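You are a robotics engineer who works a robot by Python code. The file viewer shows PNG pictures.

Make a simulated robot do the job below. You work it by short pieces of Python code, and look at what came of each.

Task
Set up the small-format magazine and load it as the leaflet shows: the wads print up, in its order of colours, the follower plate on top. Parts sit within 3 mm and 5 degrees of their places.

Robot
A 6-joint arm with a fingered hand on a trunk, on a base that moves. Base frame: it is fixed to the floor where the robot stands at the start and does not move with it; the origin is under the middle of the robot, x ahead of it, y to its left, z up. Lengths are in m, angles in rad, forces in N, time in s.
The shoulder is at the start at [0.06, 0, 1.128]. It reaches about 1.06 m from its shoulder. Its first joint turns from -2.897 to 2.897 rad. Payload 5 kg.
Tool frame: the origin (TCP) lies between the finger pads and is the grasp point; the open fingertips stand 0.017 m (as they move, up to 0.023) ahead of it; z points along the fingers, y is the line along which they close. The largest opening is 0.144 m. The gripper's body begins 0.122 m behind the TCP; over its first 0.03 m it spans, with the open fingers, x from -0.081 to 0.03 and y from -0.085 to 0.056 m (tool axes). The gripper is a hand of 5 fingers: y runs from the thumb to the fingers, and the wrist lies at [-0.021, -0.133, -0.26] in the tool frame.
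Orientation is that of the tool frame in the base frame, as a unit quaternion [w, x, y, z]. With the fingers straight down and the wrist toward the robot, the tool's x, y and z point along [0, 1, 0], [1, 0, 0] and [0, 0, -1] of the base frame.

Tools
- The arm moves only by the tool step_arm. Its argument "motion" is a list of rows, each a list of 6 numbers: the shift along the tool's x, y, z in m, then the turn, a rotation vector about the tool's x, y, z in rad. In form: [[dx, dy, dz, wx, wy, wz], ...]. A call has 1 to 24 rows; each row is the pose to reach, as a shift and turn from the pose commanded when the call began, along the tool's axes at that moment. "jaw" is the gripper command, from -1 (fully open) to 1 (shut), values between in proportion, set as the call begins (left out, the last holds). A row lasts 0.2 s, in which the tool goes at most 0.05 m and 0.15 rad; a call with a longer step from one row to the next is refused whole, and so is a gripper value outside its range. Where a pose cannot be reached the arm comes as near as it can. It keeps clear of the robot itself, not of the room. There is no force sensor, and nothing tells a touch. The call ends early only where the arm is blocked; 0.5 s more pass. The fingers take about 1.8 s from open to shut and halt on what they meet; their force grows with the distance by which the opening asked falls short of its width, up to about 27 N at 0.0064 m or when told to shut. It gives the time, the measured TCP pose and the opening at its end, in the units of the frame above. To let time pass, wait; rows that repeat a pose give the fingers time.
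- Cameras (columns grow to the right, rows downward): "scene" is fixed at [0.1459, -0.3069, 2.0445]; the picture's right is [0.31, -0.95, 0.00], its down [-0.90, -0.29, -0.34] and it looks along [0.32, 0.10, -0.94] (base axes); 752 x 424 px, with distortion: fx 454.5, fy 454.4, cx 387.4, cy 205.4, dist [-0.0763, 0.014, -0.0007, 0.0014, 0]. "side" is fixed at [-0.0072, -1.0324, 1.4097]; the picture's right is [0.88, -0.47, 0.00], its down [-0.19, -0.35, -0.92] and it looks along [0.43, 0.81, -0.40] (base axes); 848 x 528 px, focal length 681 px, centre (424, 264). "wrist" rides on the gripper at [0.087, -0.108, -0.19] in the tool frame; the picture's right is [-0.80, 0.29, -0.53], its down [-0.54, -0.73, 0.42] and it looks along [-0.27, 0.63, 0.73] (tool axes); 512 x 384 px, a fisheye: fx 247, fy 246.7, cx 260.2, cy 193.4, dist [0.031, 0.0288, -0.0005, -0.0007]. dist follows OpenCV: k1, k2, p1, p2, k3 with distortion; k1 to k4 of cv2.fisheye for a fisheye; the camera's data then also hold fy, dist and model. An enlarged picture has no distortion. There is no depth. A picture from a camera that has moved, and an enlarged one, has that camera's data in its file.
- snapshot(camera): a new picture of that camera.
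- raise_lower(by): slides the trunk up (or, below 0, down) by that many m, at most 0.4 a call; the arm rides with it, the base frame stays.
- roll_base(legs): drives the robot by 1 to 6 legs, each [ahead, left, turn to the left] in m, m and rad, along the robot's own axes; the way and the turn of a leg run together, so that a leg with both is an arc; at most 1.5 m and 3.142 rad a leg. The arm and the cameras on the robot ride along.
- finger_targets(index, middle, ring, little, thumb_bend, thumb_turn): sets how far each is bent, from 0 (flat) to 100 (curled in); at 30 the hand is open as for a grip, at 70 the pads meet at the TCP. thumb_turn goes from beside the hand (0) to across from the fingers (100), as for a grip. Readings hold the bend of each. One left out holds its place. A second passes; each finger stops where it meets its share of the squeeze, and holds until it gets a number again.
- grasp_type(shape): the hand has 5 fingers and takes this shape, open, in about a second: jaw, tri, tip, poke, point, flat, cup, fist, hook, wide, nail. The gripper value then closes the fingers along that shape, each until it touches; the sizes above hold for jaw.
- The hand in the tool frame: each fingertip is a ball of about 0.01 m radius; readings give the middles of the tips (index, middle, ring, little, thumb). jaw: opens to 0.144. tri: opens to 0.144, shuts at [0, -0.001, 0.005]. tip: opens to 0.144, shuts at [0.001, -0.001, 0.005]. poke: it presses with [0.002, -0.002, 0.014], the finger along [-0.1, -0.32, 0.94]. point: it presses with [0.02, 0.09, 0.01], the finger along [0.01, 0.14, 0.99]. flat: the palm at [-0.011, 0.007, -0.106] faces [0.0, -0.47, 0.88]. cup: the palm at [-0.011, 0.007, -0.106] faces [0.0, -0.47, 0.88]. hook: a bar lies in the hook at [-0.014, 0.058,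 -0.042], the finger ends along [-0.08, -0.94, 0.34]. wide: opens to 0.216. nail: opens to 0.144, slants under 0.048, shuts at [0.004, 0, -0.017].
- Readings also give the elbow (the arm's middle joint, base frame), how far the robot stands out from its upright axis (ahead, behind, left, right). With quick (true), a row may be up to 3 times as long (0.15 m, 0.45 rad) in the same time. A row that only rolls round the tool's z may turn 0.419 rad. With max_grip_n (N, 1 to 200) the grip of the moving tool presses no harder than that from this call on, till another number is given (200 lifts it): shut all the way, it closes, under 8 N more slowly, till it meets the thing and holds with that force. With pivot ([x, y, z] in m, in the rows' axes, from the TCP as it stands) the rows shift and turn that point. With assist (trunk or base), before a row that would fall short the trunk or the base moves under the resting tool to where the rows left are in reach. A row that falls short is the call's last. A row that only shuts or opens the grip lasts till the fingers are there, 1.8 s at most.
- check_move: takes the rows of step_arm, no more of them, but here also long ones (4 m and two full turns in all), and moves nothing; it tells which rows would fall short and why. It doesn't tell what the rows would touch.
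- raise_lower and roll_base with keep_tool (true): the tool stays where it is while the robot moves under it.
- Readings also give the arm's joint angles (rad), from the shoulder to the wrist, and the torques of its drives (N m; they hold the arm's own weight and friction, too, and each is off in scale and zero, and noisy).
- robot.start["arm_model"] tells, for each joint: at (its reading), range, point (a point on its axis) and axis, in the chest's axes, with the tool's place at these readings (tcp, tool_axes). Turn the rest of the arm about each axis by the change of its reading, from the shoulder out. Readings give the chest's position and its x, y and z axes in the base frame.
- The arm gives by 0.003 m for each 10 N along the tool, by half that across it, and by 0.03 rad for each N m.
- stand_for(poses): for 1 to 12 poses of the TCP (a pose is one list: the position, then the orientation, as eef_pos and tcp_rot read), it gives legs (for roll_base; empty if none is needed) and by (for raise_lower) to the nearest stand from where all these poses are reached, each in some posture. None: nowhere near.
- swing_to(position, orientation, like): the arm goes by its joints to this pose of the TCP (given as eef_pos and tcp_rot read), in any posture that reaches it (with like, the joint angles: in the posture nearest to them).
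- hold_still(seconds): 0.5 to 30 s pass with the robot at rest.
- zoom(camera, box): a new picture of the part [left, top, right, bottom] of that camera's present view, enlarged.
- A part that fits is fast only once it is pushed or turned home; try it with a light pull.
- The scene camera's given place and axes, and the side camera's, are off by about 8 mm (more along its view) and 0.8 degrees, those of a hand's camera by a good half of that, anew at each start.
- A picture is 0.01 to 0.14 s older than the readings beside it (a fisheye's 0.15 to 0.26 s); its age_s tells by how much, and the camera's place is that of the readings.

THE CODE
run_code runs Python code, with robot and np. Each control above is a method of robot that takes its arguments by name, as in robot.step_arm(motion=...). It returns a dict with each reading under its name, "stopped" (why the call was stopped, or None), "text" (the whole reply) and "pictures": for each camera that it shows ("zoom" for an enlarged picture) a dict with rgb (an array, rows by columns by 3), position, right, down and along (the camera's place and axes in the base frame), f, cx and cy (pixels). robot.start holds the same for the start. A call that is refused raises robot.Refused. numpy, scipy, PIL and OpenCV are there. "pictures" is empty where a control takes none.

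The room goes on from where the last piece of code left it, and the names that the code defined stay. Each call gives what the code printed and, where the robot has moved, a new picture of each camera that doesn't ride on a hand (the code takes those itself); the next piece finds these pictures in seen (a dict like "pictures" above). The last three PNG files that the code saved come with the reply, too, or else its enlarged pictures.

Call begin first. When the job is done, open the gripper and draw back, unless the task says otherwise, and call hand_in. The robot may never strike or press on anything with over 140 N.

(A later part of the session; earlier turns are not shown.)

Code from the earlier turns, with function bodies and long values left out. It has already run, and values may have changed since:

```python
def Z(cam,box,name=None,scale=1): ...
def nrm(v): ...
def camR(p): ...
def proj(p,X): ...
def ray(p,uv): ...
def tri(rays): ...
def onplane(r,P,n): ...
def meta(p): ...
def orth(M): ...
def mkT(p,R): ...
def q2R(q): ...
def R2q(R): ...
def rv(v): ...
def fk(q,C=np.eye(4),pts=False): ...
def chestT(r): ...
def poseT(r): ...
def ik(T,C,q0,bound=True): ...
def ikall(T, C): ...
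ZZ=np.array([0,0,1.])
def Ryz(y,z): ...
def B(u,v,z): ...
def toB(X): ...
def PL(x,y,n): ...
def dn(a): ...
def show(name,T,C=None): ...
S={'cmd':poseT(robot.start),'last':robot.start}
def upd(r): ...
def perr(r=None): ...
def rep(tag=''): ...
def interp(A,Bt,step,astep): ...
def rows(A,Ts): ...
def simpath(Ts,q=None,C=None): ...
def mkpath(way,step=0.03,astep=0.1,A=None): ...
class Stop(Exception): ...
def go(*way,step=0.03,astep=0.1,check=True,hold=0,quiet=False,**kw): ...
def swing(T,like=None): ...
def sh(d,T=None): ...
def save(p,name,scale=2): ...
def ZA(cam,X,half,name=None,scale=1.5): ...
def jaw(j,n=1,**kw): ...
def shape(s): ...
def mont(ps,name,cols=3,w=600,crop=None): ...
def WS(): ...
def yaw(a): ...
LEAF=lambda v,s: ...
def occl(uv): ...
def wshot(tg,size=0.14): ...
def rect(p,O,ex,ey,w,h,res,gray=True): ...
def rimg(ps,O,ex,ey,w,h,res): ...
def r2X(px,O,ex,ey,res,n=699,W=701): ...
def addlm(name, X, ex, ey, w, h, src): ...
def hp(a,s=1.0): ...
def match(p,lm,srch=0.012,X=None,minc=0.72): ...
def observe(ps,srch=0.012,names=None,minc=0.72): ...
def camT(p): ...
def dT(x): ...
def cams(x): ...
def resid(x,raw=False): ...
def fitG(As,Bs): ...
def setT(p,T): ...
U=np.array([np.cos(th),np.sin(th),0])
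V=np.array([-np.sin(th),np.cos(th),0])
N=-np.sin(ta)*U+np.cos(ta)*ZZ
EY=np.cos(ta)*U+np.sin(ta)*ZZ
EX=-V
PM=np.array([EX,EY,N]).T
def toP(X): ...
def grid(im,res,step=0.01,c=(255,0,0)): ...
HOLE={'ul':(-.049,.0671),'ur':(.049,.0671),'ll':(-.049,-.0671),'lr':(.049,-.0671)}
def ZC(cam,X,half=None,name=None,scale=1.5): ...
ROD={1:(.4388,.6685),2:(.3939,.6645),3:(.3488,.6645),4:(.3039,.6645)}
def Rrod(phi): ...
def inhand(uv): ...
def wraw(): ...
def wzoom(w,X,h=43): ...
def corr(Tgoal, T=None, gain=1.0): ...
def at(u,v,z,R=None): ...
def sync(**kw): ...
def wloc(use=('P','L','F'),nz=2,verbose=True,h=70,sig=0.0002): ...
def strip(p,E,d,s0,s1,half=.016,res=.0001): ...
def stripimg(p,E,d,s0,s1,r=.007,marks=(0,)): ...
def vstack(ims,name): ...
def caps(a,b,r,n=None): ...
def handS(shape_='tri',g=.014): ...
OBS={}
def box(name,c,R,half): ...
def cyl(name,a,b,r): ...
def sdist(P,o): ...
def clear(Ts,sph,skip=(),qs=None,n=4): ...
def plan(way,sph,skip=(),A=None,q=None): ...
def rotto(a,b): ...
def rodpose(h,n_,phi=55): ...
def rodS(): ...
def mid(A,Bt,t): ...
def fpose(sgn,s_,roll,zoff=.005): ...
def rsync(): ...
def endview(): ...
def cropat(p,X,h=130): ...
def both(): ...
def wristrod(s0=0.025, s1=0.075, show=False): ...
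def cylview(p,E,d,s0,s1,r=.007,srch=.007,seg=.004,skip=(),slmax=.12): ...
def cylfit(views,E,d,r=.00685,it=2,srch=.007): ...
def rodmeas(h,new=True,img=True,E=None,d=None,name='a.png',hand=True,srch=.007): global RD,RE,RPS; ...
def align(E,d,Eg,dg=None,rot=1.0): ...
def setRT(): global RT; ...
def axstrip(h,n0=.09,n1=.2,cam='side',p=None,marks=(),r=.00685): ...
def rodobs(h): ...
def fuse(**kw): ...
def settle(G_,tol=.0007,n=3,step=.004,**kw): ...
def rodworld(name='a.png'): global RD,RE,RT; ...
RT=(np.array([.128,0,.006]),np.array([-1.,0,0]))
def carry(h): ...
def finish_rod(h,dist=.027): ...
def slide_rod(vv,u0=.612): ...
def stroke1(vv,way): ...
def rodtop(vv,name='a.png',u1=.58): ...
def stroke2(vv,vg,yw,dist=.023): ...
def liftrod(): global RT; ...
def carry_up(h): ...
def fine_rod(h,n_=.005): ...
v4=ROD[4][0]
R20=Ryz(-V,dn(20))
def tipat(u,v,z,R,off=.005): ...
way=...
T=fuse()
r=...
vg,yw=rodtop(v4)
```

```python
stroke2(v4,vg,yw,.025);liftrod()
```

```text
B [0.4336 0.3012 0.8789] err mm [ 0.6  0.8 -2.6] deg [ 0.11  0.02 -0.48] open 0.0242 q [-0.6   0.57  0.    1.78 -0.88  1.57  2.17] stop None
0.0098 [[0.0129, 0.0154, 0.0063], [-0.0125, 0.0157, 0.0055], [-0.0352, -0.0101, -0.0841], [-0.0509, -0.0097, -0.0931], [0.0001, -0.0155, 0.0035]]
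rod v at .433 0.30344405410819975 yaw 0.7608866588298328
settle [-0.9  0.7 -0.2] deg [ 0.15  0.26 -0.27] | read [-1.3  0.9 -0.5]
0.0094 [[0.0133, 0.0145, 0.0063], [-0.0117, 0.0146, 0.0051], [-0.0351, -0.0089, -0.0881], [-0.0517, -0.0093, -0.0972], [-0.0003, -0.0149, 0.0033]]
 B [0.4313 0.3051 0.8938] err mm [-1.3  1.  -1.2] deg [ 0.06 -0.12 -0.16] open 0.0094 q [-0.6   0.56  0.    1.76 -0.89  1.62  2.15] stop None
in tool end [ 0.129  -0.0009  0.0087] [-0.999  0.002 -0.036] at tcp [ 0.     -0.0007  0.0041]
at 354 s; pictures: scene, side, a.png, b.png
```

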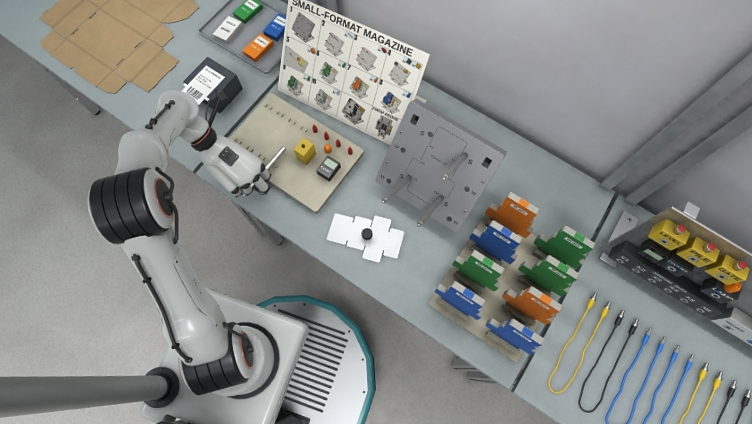

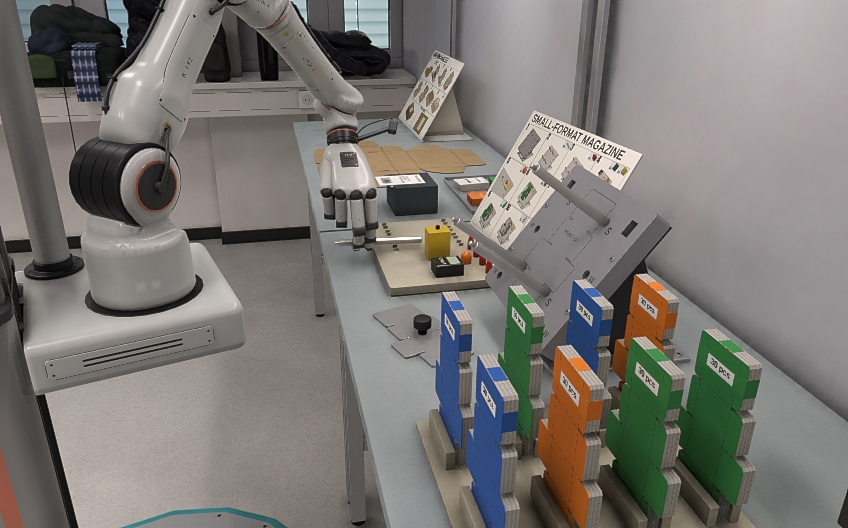

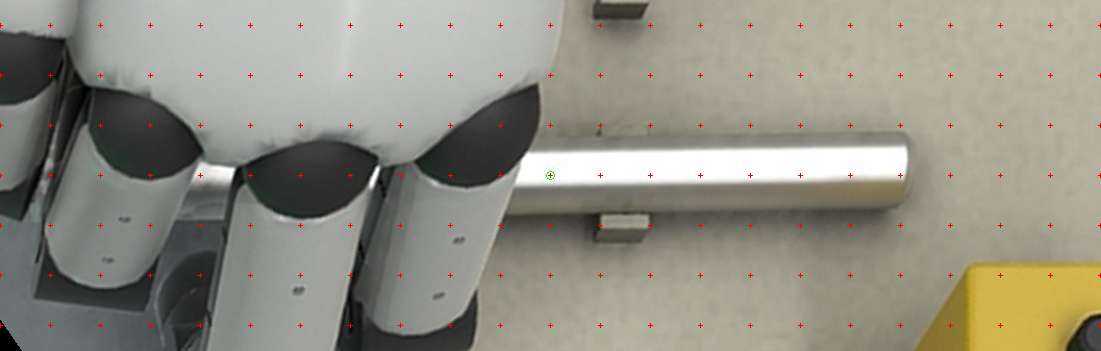

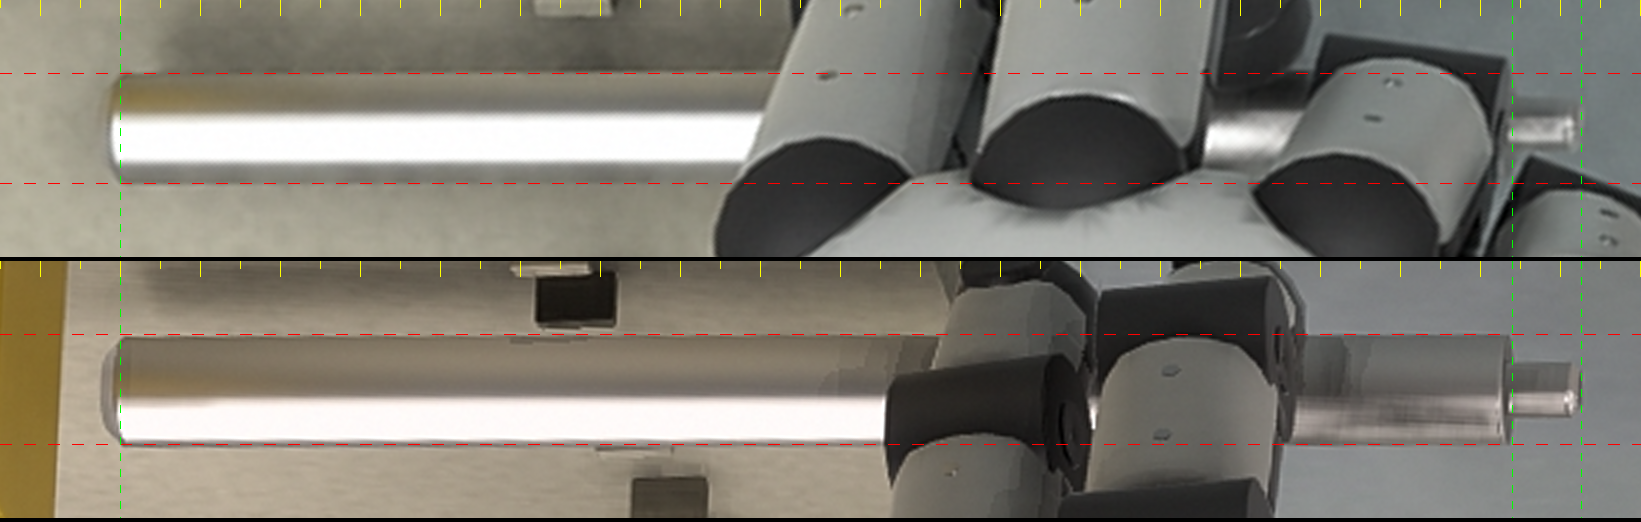

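```python
OBS.pop('rod4',None)
a,b=carry_up('ul');b[0]=mkT(B(.55,.02,1.16),b[0][:3,:3]);q=plan(a+b,rodS())
if min(c[1] for c in clear(mkpath(a+b),rodS()))<8: raise Stop('tight')
go(*a,step=.015,astep=.06)
T=poseT(S['last']);E=T[:3,3]+T[:3,:3]@RT[0];d=T[:3,:3]@RT[1]
ps=[ZC('scene',E+d*.08),ZC('side',E+d*.085)]
E,d,rs=cylfit([(ps[0],.003,.17,[(.055,.145)]),(ps[1],.003,.17)],E,d);RE,RD=E,d;setRT()
zt=(RT[0]-RT[1]*RT[0][0]/RT[1][0]);print('in tool end',RT[0].round(4),RT[1].round(3),'at tcp',zt.round(4))
vstack([stripimg(p,E,d,-.015,.19,r=.00685,marks=(0,.174,.1826)) for p in ps],'b.png')
if not .002<zt[2]<.008: raise Stop('grip')
go(b[0],rodpose('ul',.035),rodpose('ul',.011),step=.015,astep=.06,hold=1)
rodmeas('ul',name='a.png');setRT()
e=fine_rod('ul')
```

```text
reach True 49 49 [-0.1   0.62  0.    1.5  -2.28  2.36  0.63] min|q6| 1.42 max|q6| 2.6 min q4 1.5
    ('plate', np.float64(10.0), 48, [0.122, -0.001, 0.008])
    ('yellow', np.float64(14.0), 6, [0.122, -0.001, 0.008])
    ('tray', np.float64(20.0), 0, [0.122, -0.001, 0.008])
    ('counter', np.float64(21.9), 11, [0.122, -0.001, 0.008])
 B [0.4497 0.0798 1.0214] err mm [-0.3 -0.2  1.4] deg [ 0.12 -0.28 -0.25] open 0.01 q [-0.38  0.41  0.    1.91 -1.54  2.15  1.42] stop None
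in tool end [ 0.1289 -0.0027  0.0113] [-0.999  0.01  -0.042] at tcp [ 0.     -0.0013  0.0059]
 B [ 0.6229 -0.047   1.1622] err mm [-2.4  0.9 -1. ] deg [-0.02 -0.32  0.21] open 0.0099 q [-0.11  0.61  0.    1.51 -2.29  2.37  0.64] stop None
rod end [-54.64  64.15  12.21] off at plate [-5.97 -3.22] off at end [-5.64 -2.95] tilt deg [1.55 1.24] in tool [ 0.129  -0.0063  0.0085] [-0.998  0.046 -0.038]
rod end [-48.48  70.06   5.  ] off at plate [0.5  3.01] off at end [0.52 2.96] tilt deg [ 0.25 -0.58] in tool [ 0.1303 -0.0049  0.0073] [-0.999  0.03  -0.026]
rod end [-47.54  68.98   5.  ] off at plate [1.5 2. ] off at end [1.46 1.88] tilt deg [-0.45 -1.31] in tool [ 0.1304 -0.002   0.0066] [-1.     0.01  -0.025]
rod end [-50.08  64.84   5.  ] off at plate [-1.12 -2.34] off at end [-1.08 -2.26] tilt deg [0.52 0.9 ] in tool [ 0.1298 -0.006   0.0063] [-0.999  0.031 -0.029]
rod end [-47.83  68.84   5.  ] off at plate [1.23 1.83] off at end [1.17 1.74] tilt deg [-0.67 -1.08] in tool [ 0.1298 -0.0032  0.0055] [-1.     0.005 -0.022]
Traceback (most recent call last):
  File "code70", line 14, in <module>
    e=fine_rod('ul')
  File "code65", line 8, in fine_rod
    raise Stop('not aligned')
Stop: not aligned
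at 369 s; pictures: scene, side, b.png, a.png
```

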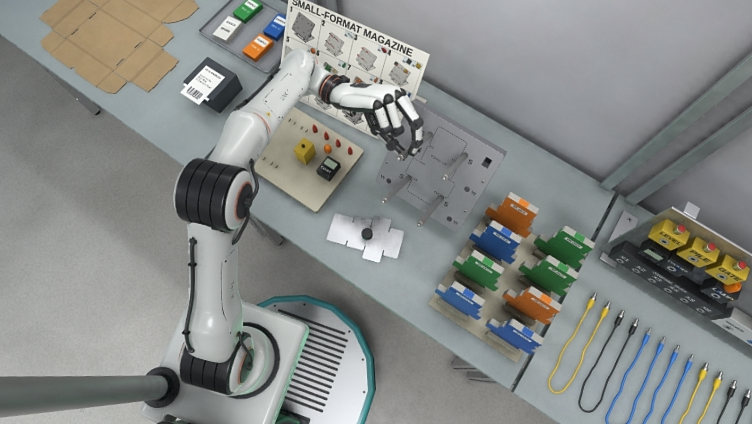

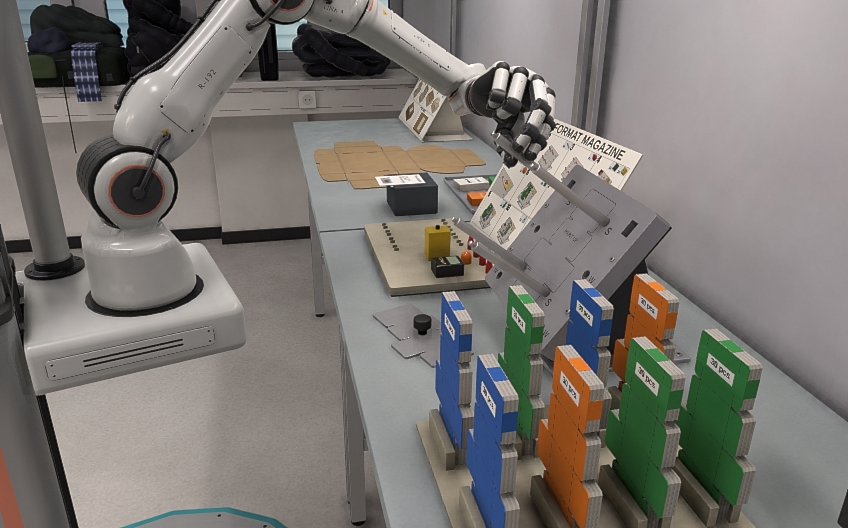

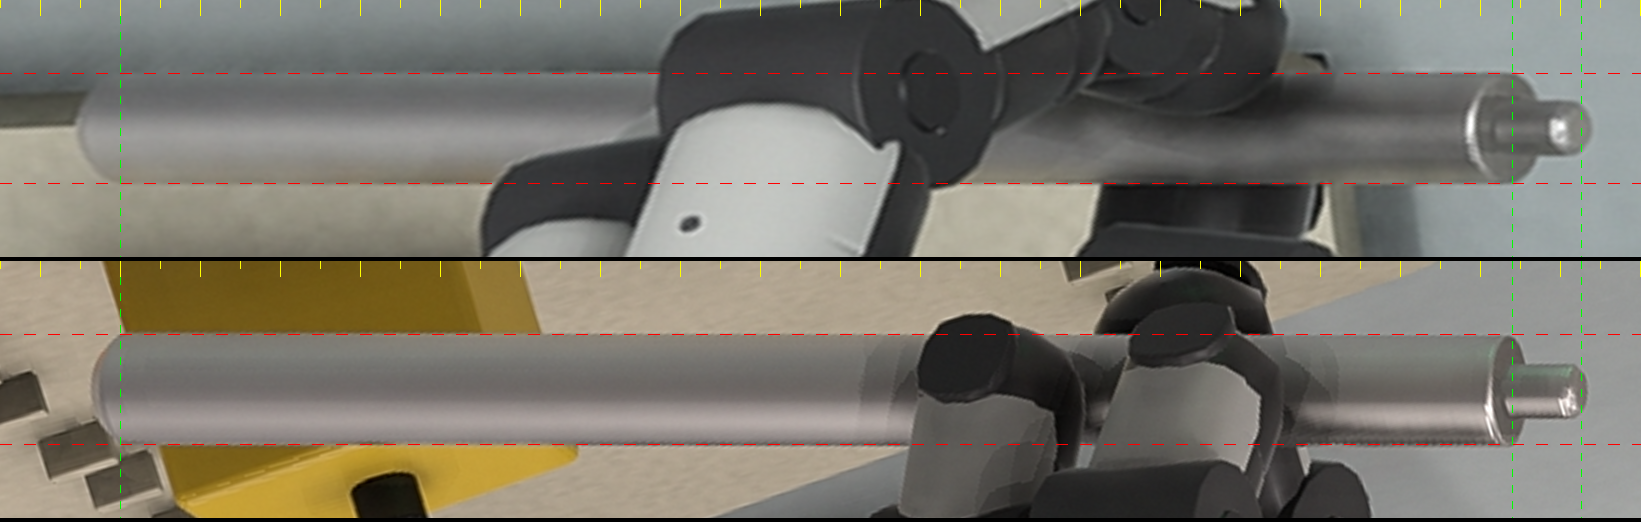

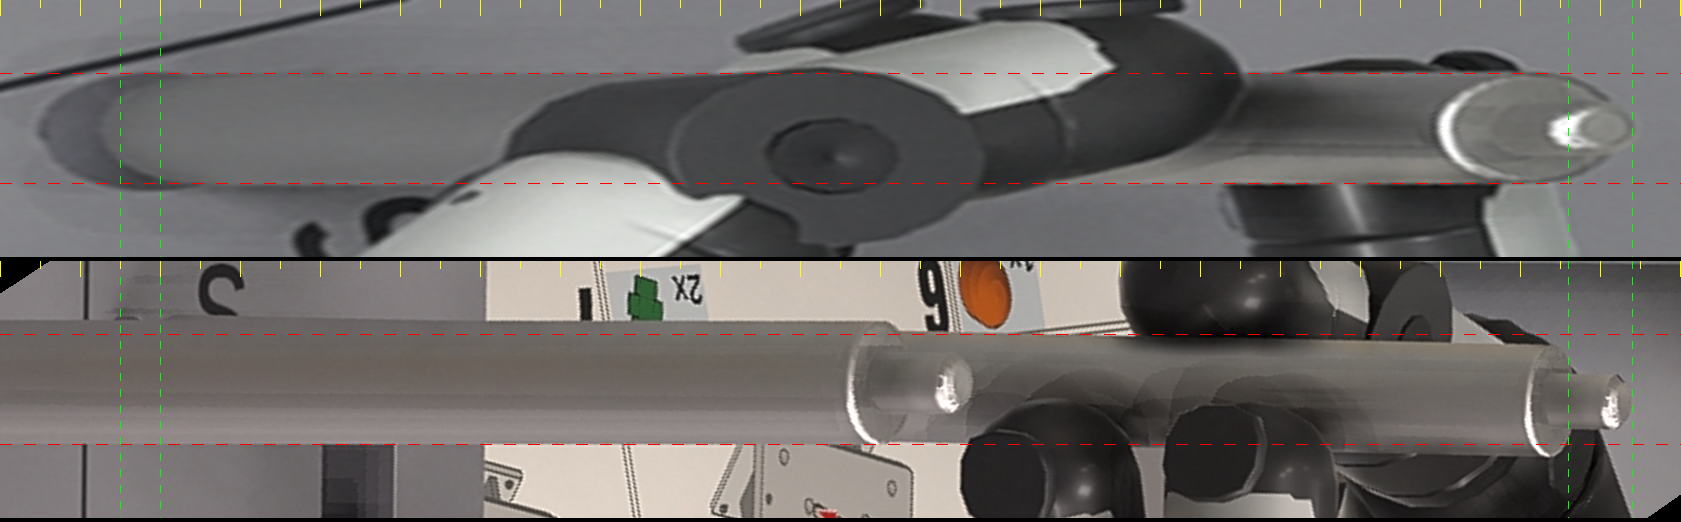

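```python
rep()
T=wloc(use=('P','L'))
H_=PL(*HOLE['ul'],0)
pw=wzoom(S['w'],H_+N*.03,43);save(pw,'b.png',1.5)
E,d,rs=cylfit([(RPS[0],.003,.172,[(.045,.145)]),(RPS[1],.10,.172),(pw,.003,.07)],RE,RD,srch=.004);print(rs.round(2))
print(toP(E)*1000,np.degrees((d@PM)[:2]))
vstack([stripimg(p,E,d,-.02,.19,r=.00685,marks=(0,.1826,-toP(E)[2])) for p in RPS+[pw]],'a.png')
```

```text
 B [ 0.6285 -0.051   1.1587] err mm [-2.3 -1.2 -0.1] deg [ 0.16  0.01 -0.3 ] open 0.0095 q [-0.1   0.65  0.    1.47 -2.31  2.4   0.6 ] stop None
wloc n=0 res=nan true B [ 0.6284 -0.0506  1.1582] true-cmd mm [-2.4 -0.8 -0.6] deg [ 0.13 -0.04 -0.24]
[ 0.   -0.   -0.13  0.08 -0.05  0.01]
[-48.6374  66.9312   4.9497] [-0.2117 -0.0277]
at 369 s; pictures: b.png, a.png
```

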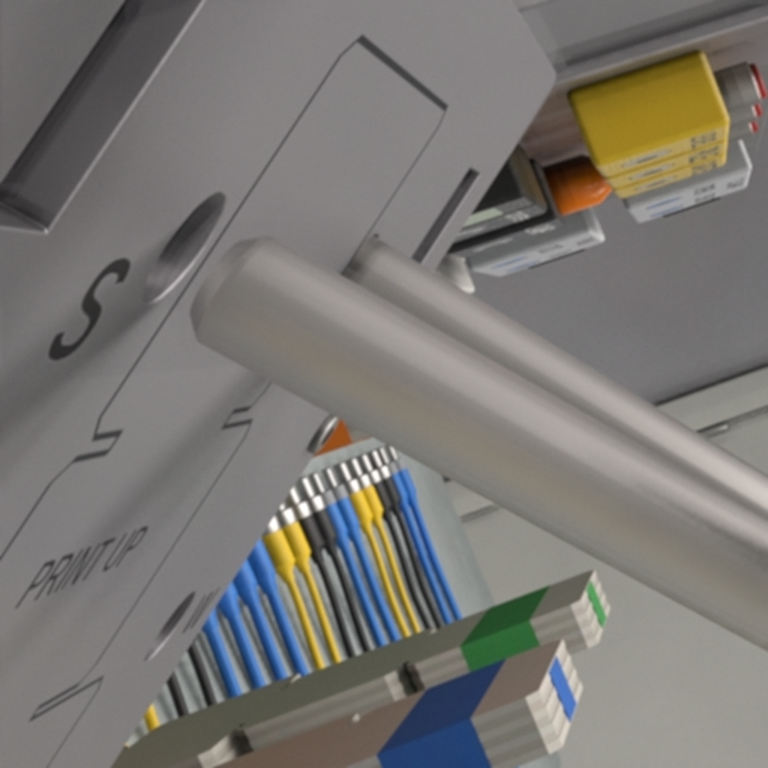

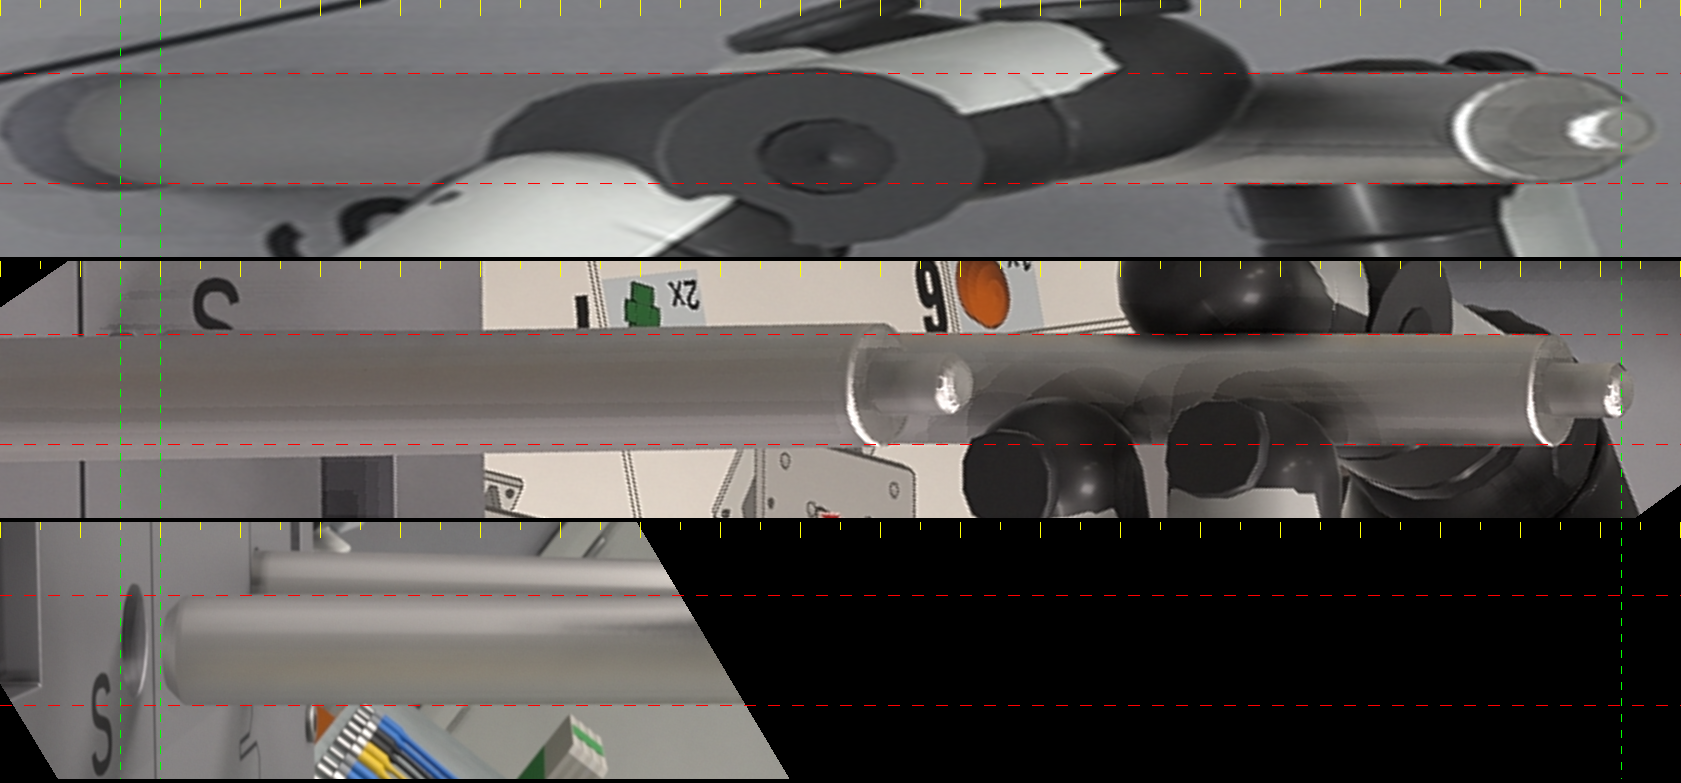

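```python
go(sh(EY*.0012-N*.003),step=.0015,hold=1)
def three(n_,s_hide=.10):
    global RE,RD,RPS
    E=PL(*HOLE['ul'],n_);w,_=wraw();pw=wzoom(w,H_+N*.03,43)
    RPS=[ZC('scene',E+N*.085),ZC('side',E+N*.09)]
    s0=max(0,-n_)+.003
    RE,RD,rs=cylfit([(RPS[0],s0,.172,[(.045,.145)]),(RPS[1],s_hide,.172),(pw,s0,.07)],E,N,srch=.003)
    print(toP(RE)*1000,np.degrees((RD@PM)[:2]),rs.round(2))
    vstack([stripimg(p,RE,RD,-.02,.19,r=.00685,marks=(0,.1826,-n_)) for p in RPS+[pw]],'a.png')
three(.002)
```

```text
B [ 0.6322 -0.0499  1.158 ] err mm [-1.8 -0.1  0.1] deg [ 0.21 -0.03 -0.15] open 0.0075 q [-0.1   0.66  0.    1.45 -2.32  2.4   0.6 ] stop None
[-50.6588  67.3123   2.0006] [0.5648 0.5919] [ 0.02  0.01 -0.43  0.19 -0.06 -0.18]
at 370 s; pictures: scene, side, a.png
```

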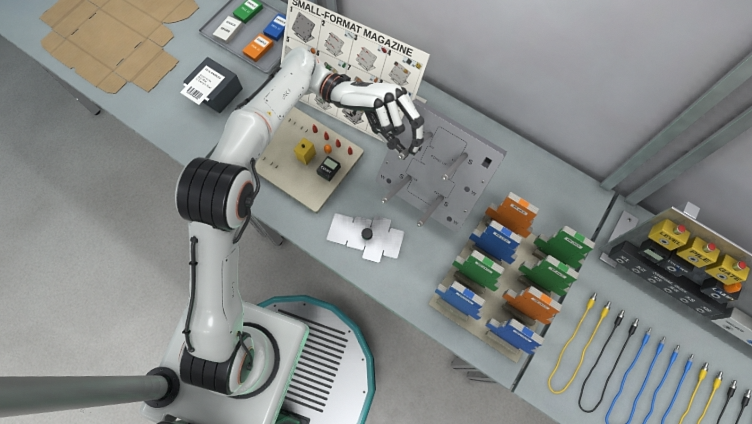

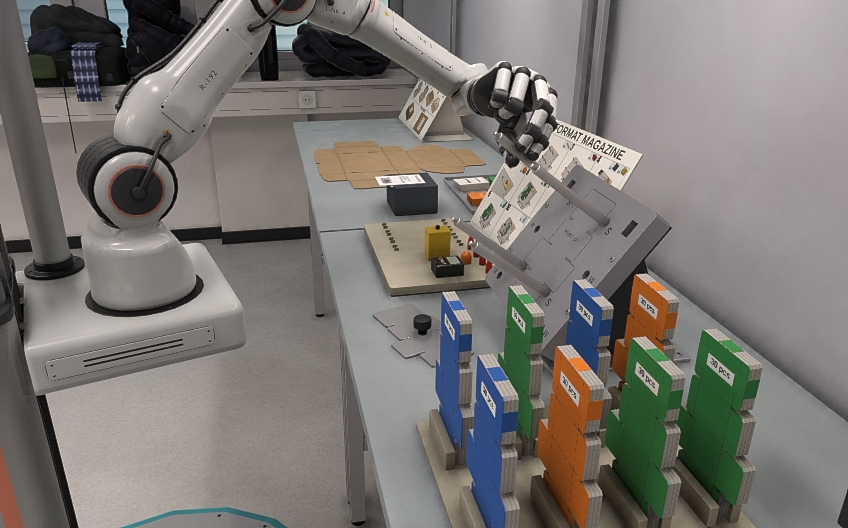

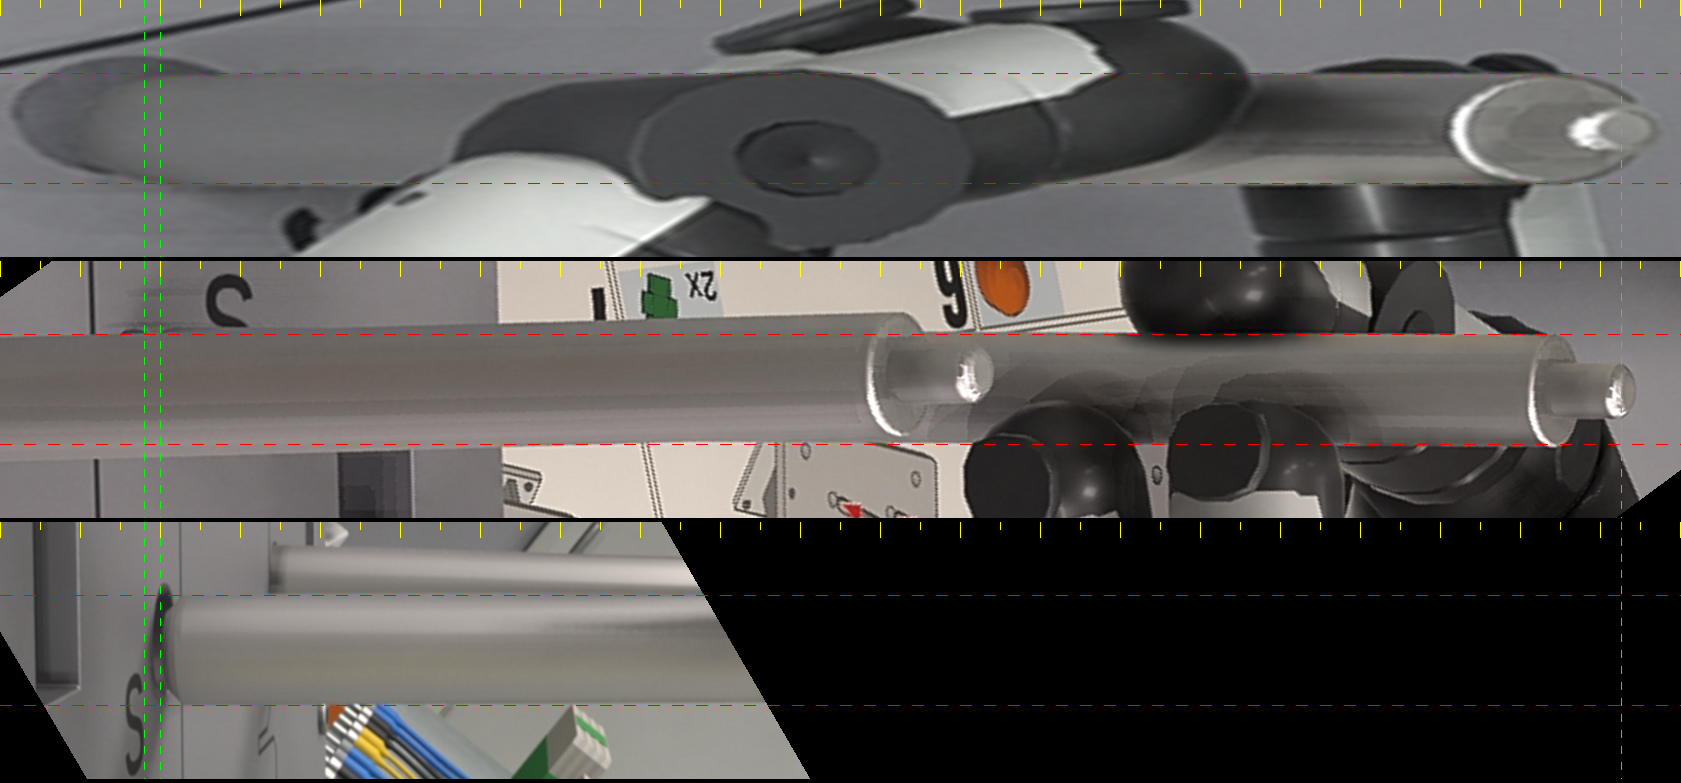

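```python
go(sh(EY*.001+EX*.0018),step=.0015,hold=1)
three(.002)
```

```text
B [ 0.6335 -0.0522  1.1585] err mm [-1.  -0.6 -0.2] deg [ 0.21 -0.03 -0.15] open 0.0075 q [-0.09  0.66  0.    1.45 -2.31  2.39  0.6 ] stop None
[-47.3969  69.3523   1.9999] [0.3469 0.1033] [ 0.04  0.03 -1.08  0.33  0.1  -0.83]
at 371 s; pictures: scene, side, a.png
```

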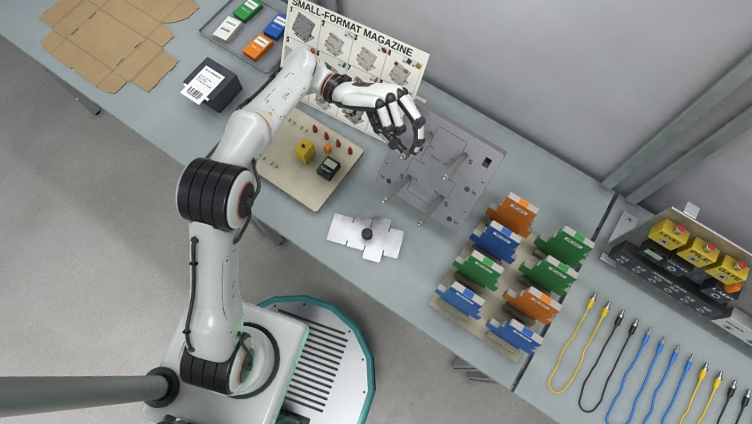

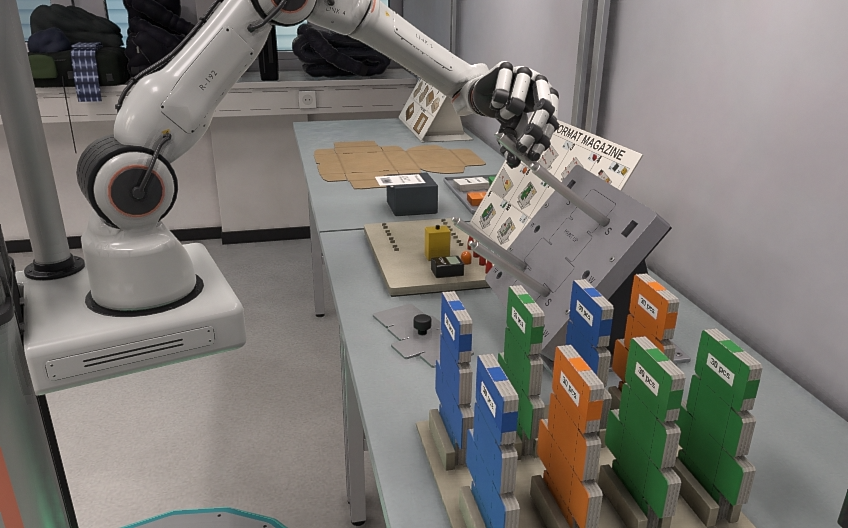

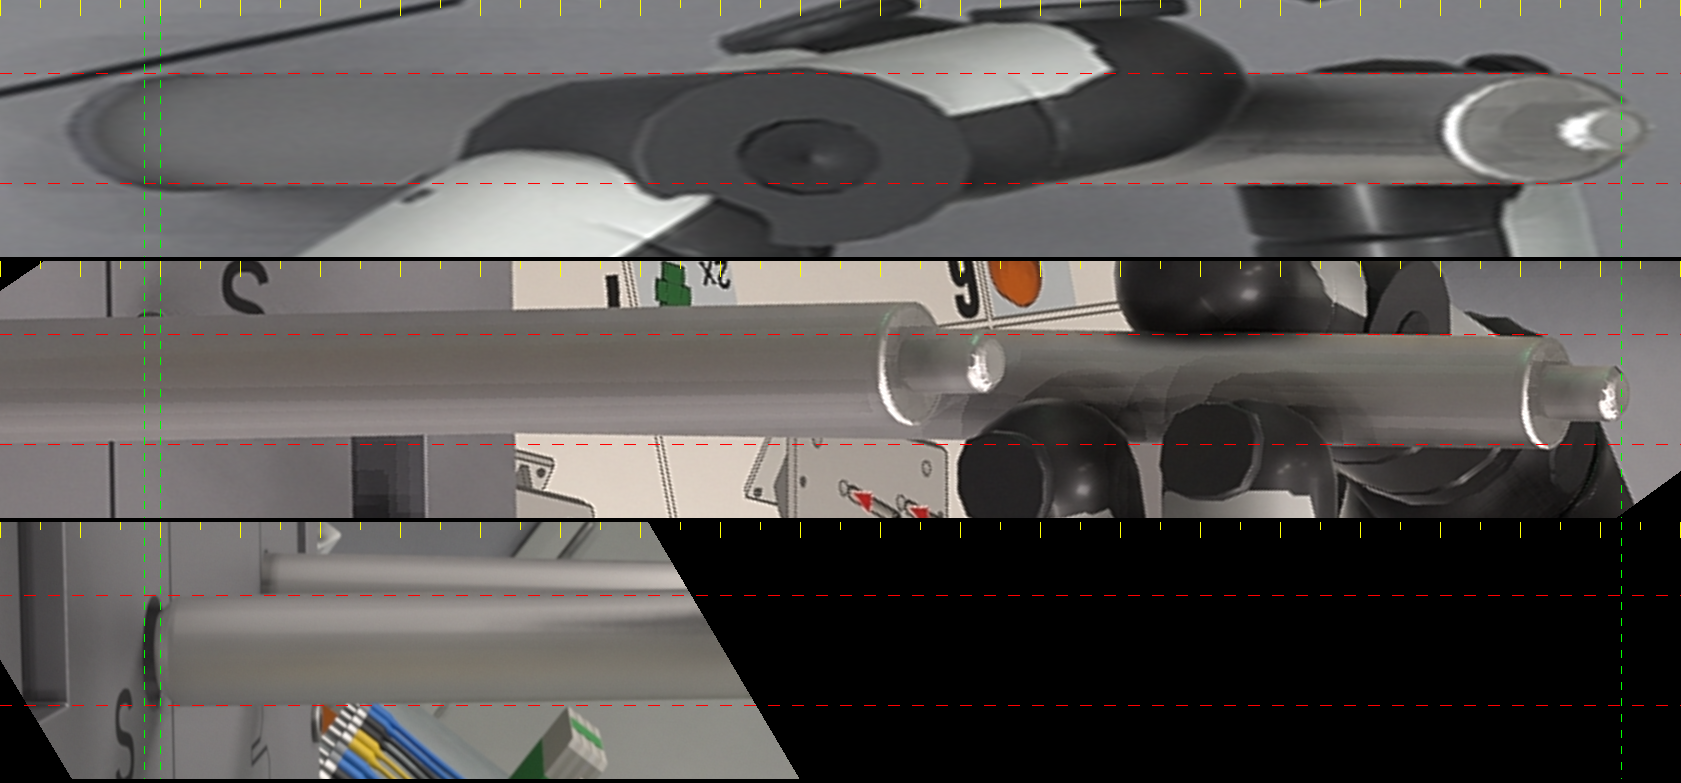

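```python
go(sh(-N*.004),step=.0015,quiet=True);go(sh(-N*.005-EY*.001-EX*.0008),step=.0015,hold=1);print(S['last']['joint torques'])
three(-.007)
```

```text
B [ 0.639  -0.0506  1.1536] err mm [-2.   0.1  1.2] deg [ 0.21 -0.03 -0.15] open 0.0072 q [-0.09  0.68  0.    1.43 -2.31  2.39  0.6 ] stop None
[-0.59, -33.53, -0.33, -11.05, -4.54, -1.35, 0.49]
[-49.3208  65.8786  -6.9978] [0.6367 1.0183] [-0.02 -0.02  0.44 -0.05 -0.18  0.56]
at 373 s; pictures: scene, side, a.png
```

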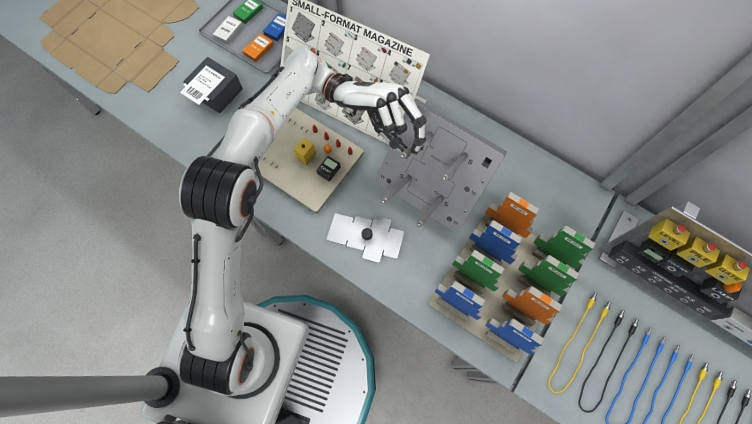

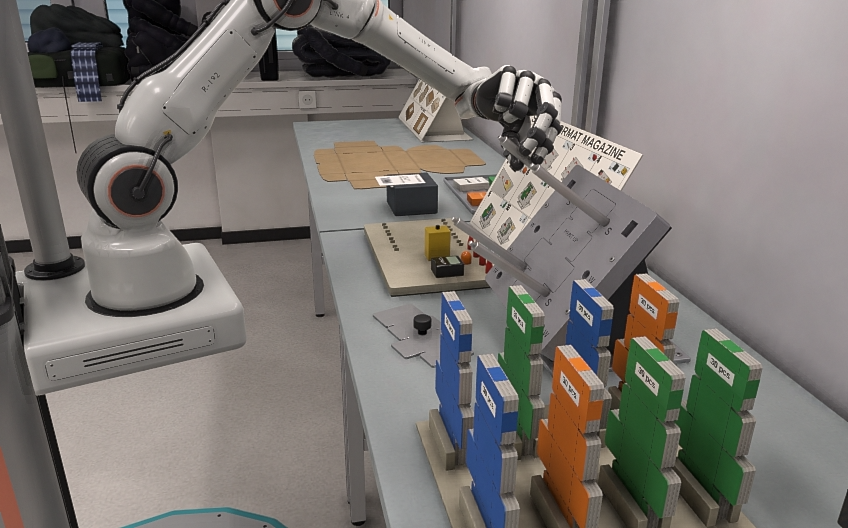

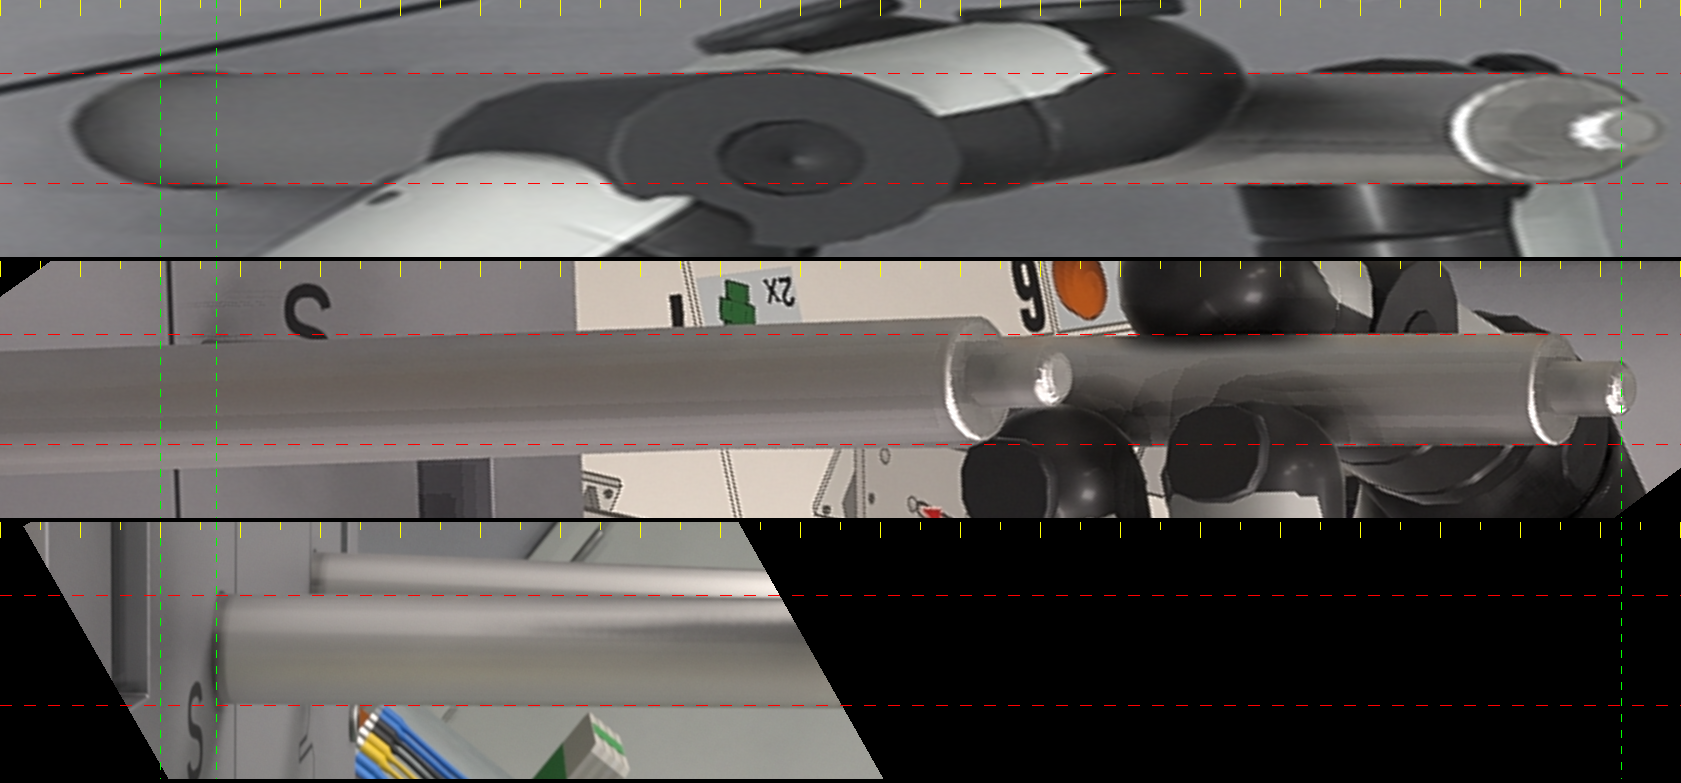

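```python
go(sh(-N*.003-EY*.0013-EX*.001),step=.0015,quiet=True)
go(sh(-N*.024),step=.002,hold=1);print(S['last']['joint torques'])
go(sh(N*.002),step=.002,quiet=True);jaw(.55,2)
rodobs('ul')
w1=sh(-S['cmd'][:3,2]*.04+N*.01);w2=sh(N*.09,w1);w3=mkT(B(.50,.1,1.17),yaw(-45)@Ryz(U,dn(20)));w4=mkT(B(.52,.2,1.05),Ryz(U,dn(0)))
plan([w1,w2,w3],handS('tri',.034))
go(w1,step=.012);go(w2,w3,hold=1);rsync()
vstack([axstrip(h,.0,.18,marks=(.1538,)) for h in HOLE],'a.png')
```

```text
B [ 0.6574 -0.051   1.1366] err mm [-4.1 -1.2  1.8] deg [ 0.19 -0.08 -0.25] open 0.0087 q [-0.08  0.76  0.    1.34 -2.31  2.38  0.6 ] stop None
[-0.83, -31.04, -0.96, -11.15, -4.11, -2.39, 0.97]
reach True 26 26 [-0.4  -0.24  0.    2.18 -1.5   1.53  1.39] min|q6| 1.53 max|q6| 2.55 min q4 1.25
    ('Rul', np.float64(7.9), 0, [0.0, -0.027, 0.004])
    ('Rur', np.float64(76.8), 0, [-0.012, 0.027, 0.006])
    ('plate', np.float64(76.9), 0, [0.012, 0.027, 0.006])
    ('leaflet', np.float64(104.4), 0, [0.087, -0.108, -0.19])
 B [ 0.6646 -0.0177  1.1616] err mm [-0.7 -0.7  0.8] deg [ 0.06 -0.03 -0.11] open 0.0322 q [-0.13  0.77  0.    1.25 -2.38  2.47  0.46] stop None
 B [0.4995 0.0986 1.1696] err mm [-0.5 -1.4 -0.4] deg [ 0.1  -0.43  0.12] open 0.0323 q [-0.4  -0.24  0.    2.18 -1.5   1.52  1.4 ] stop None
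at 384 s; pictures: scene, side, a.png
```

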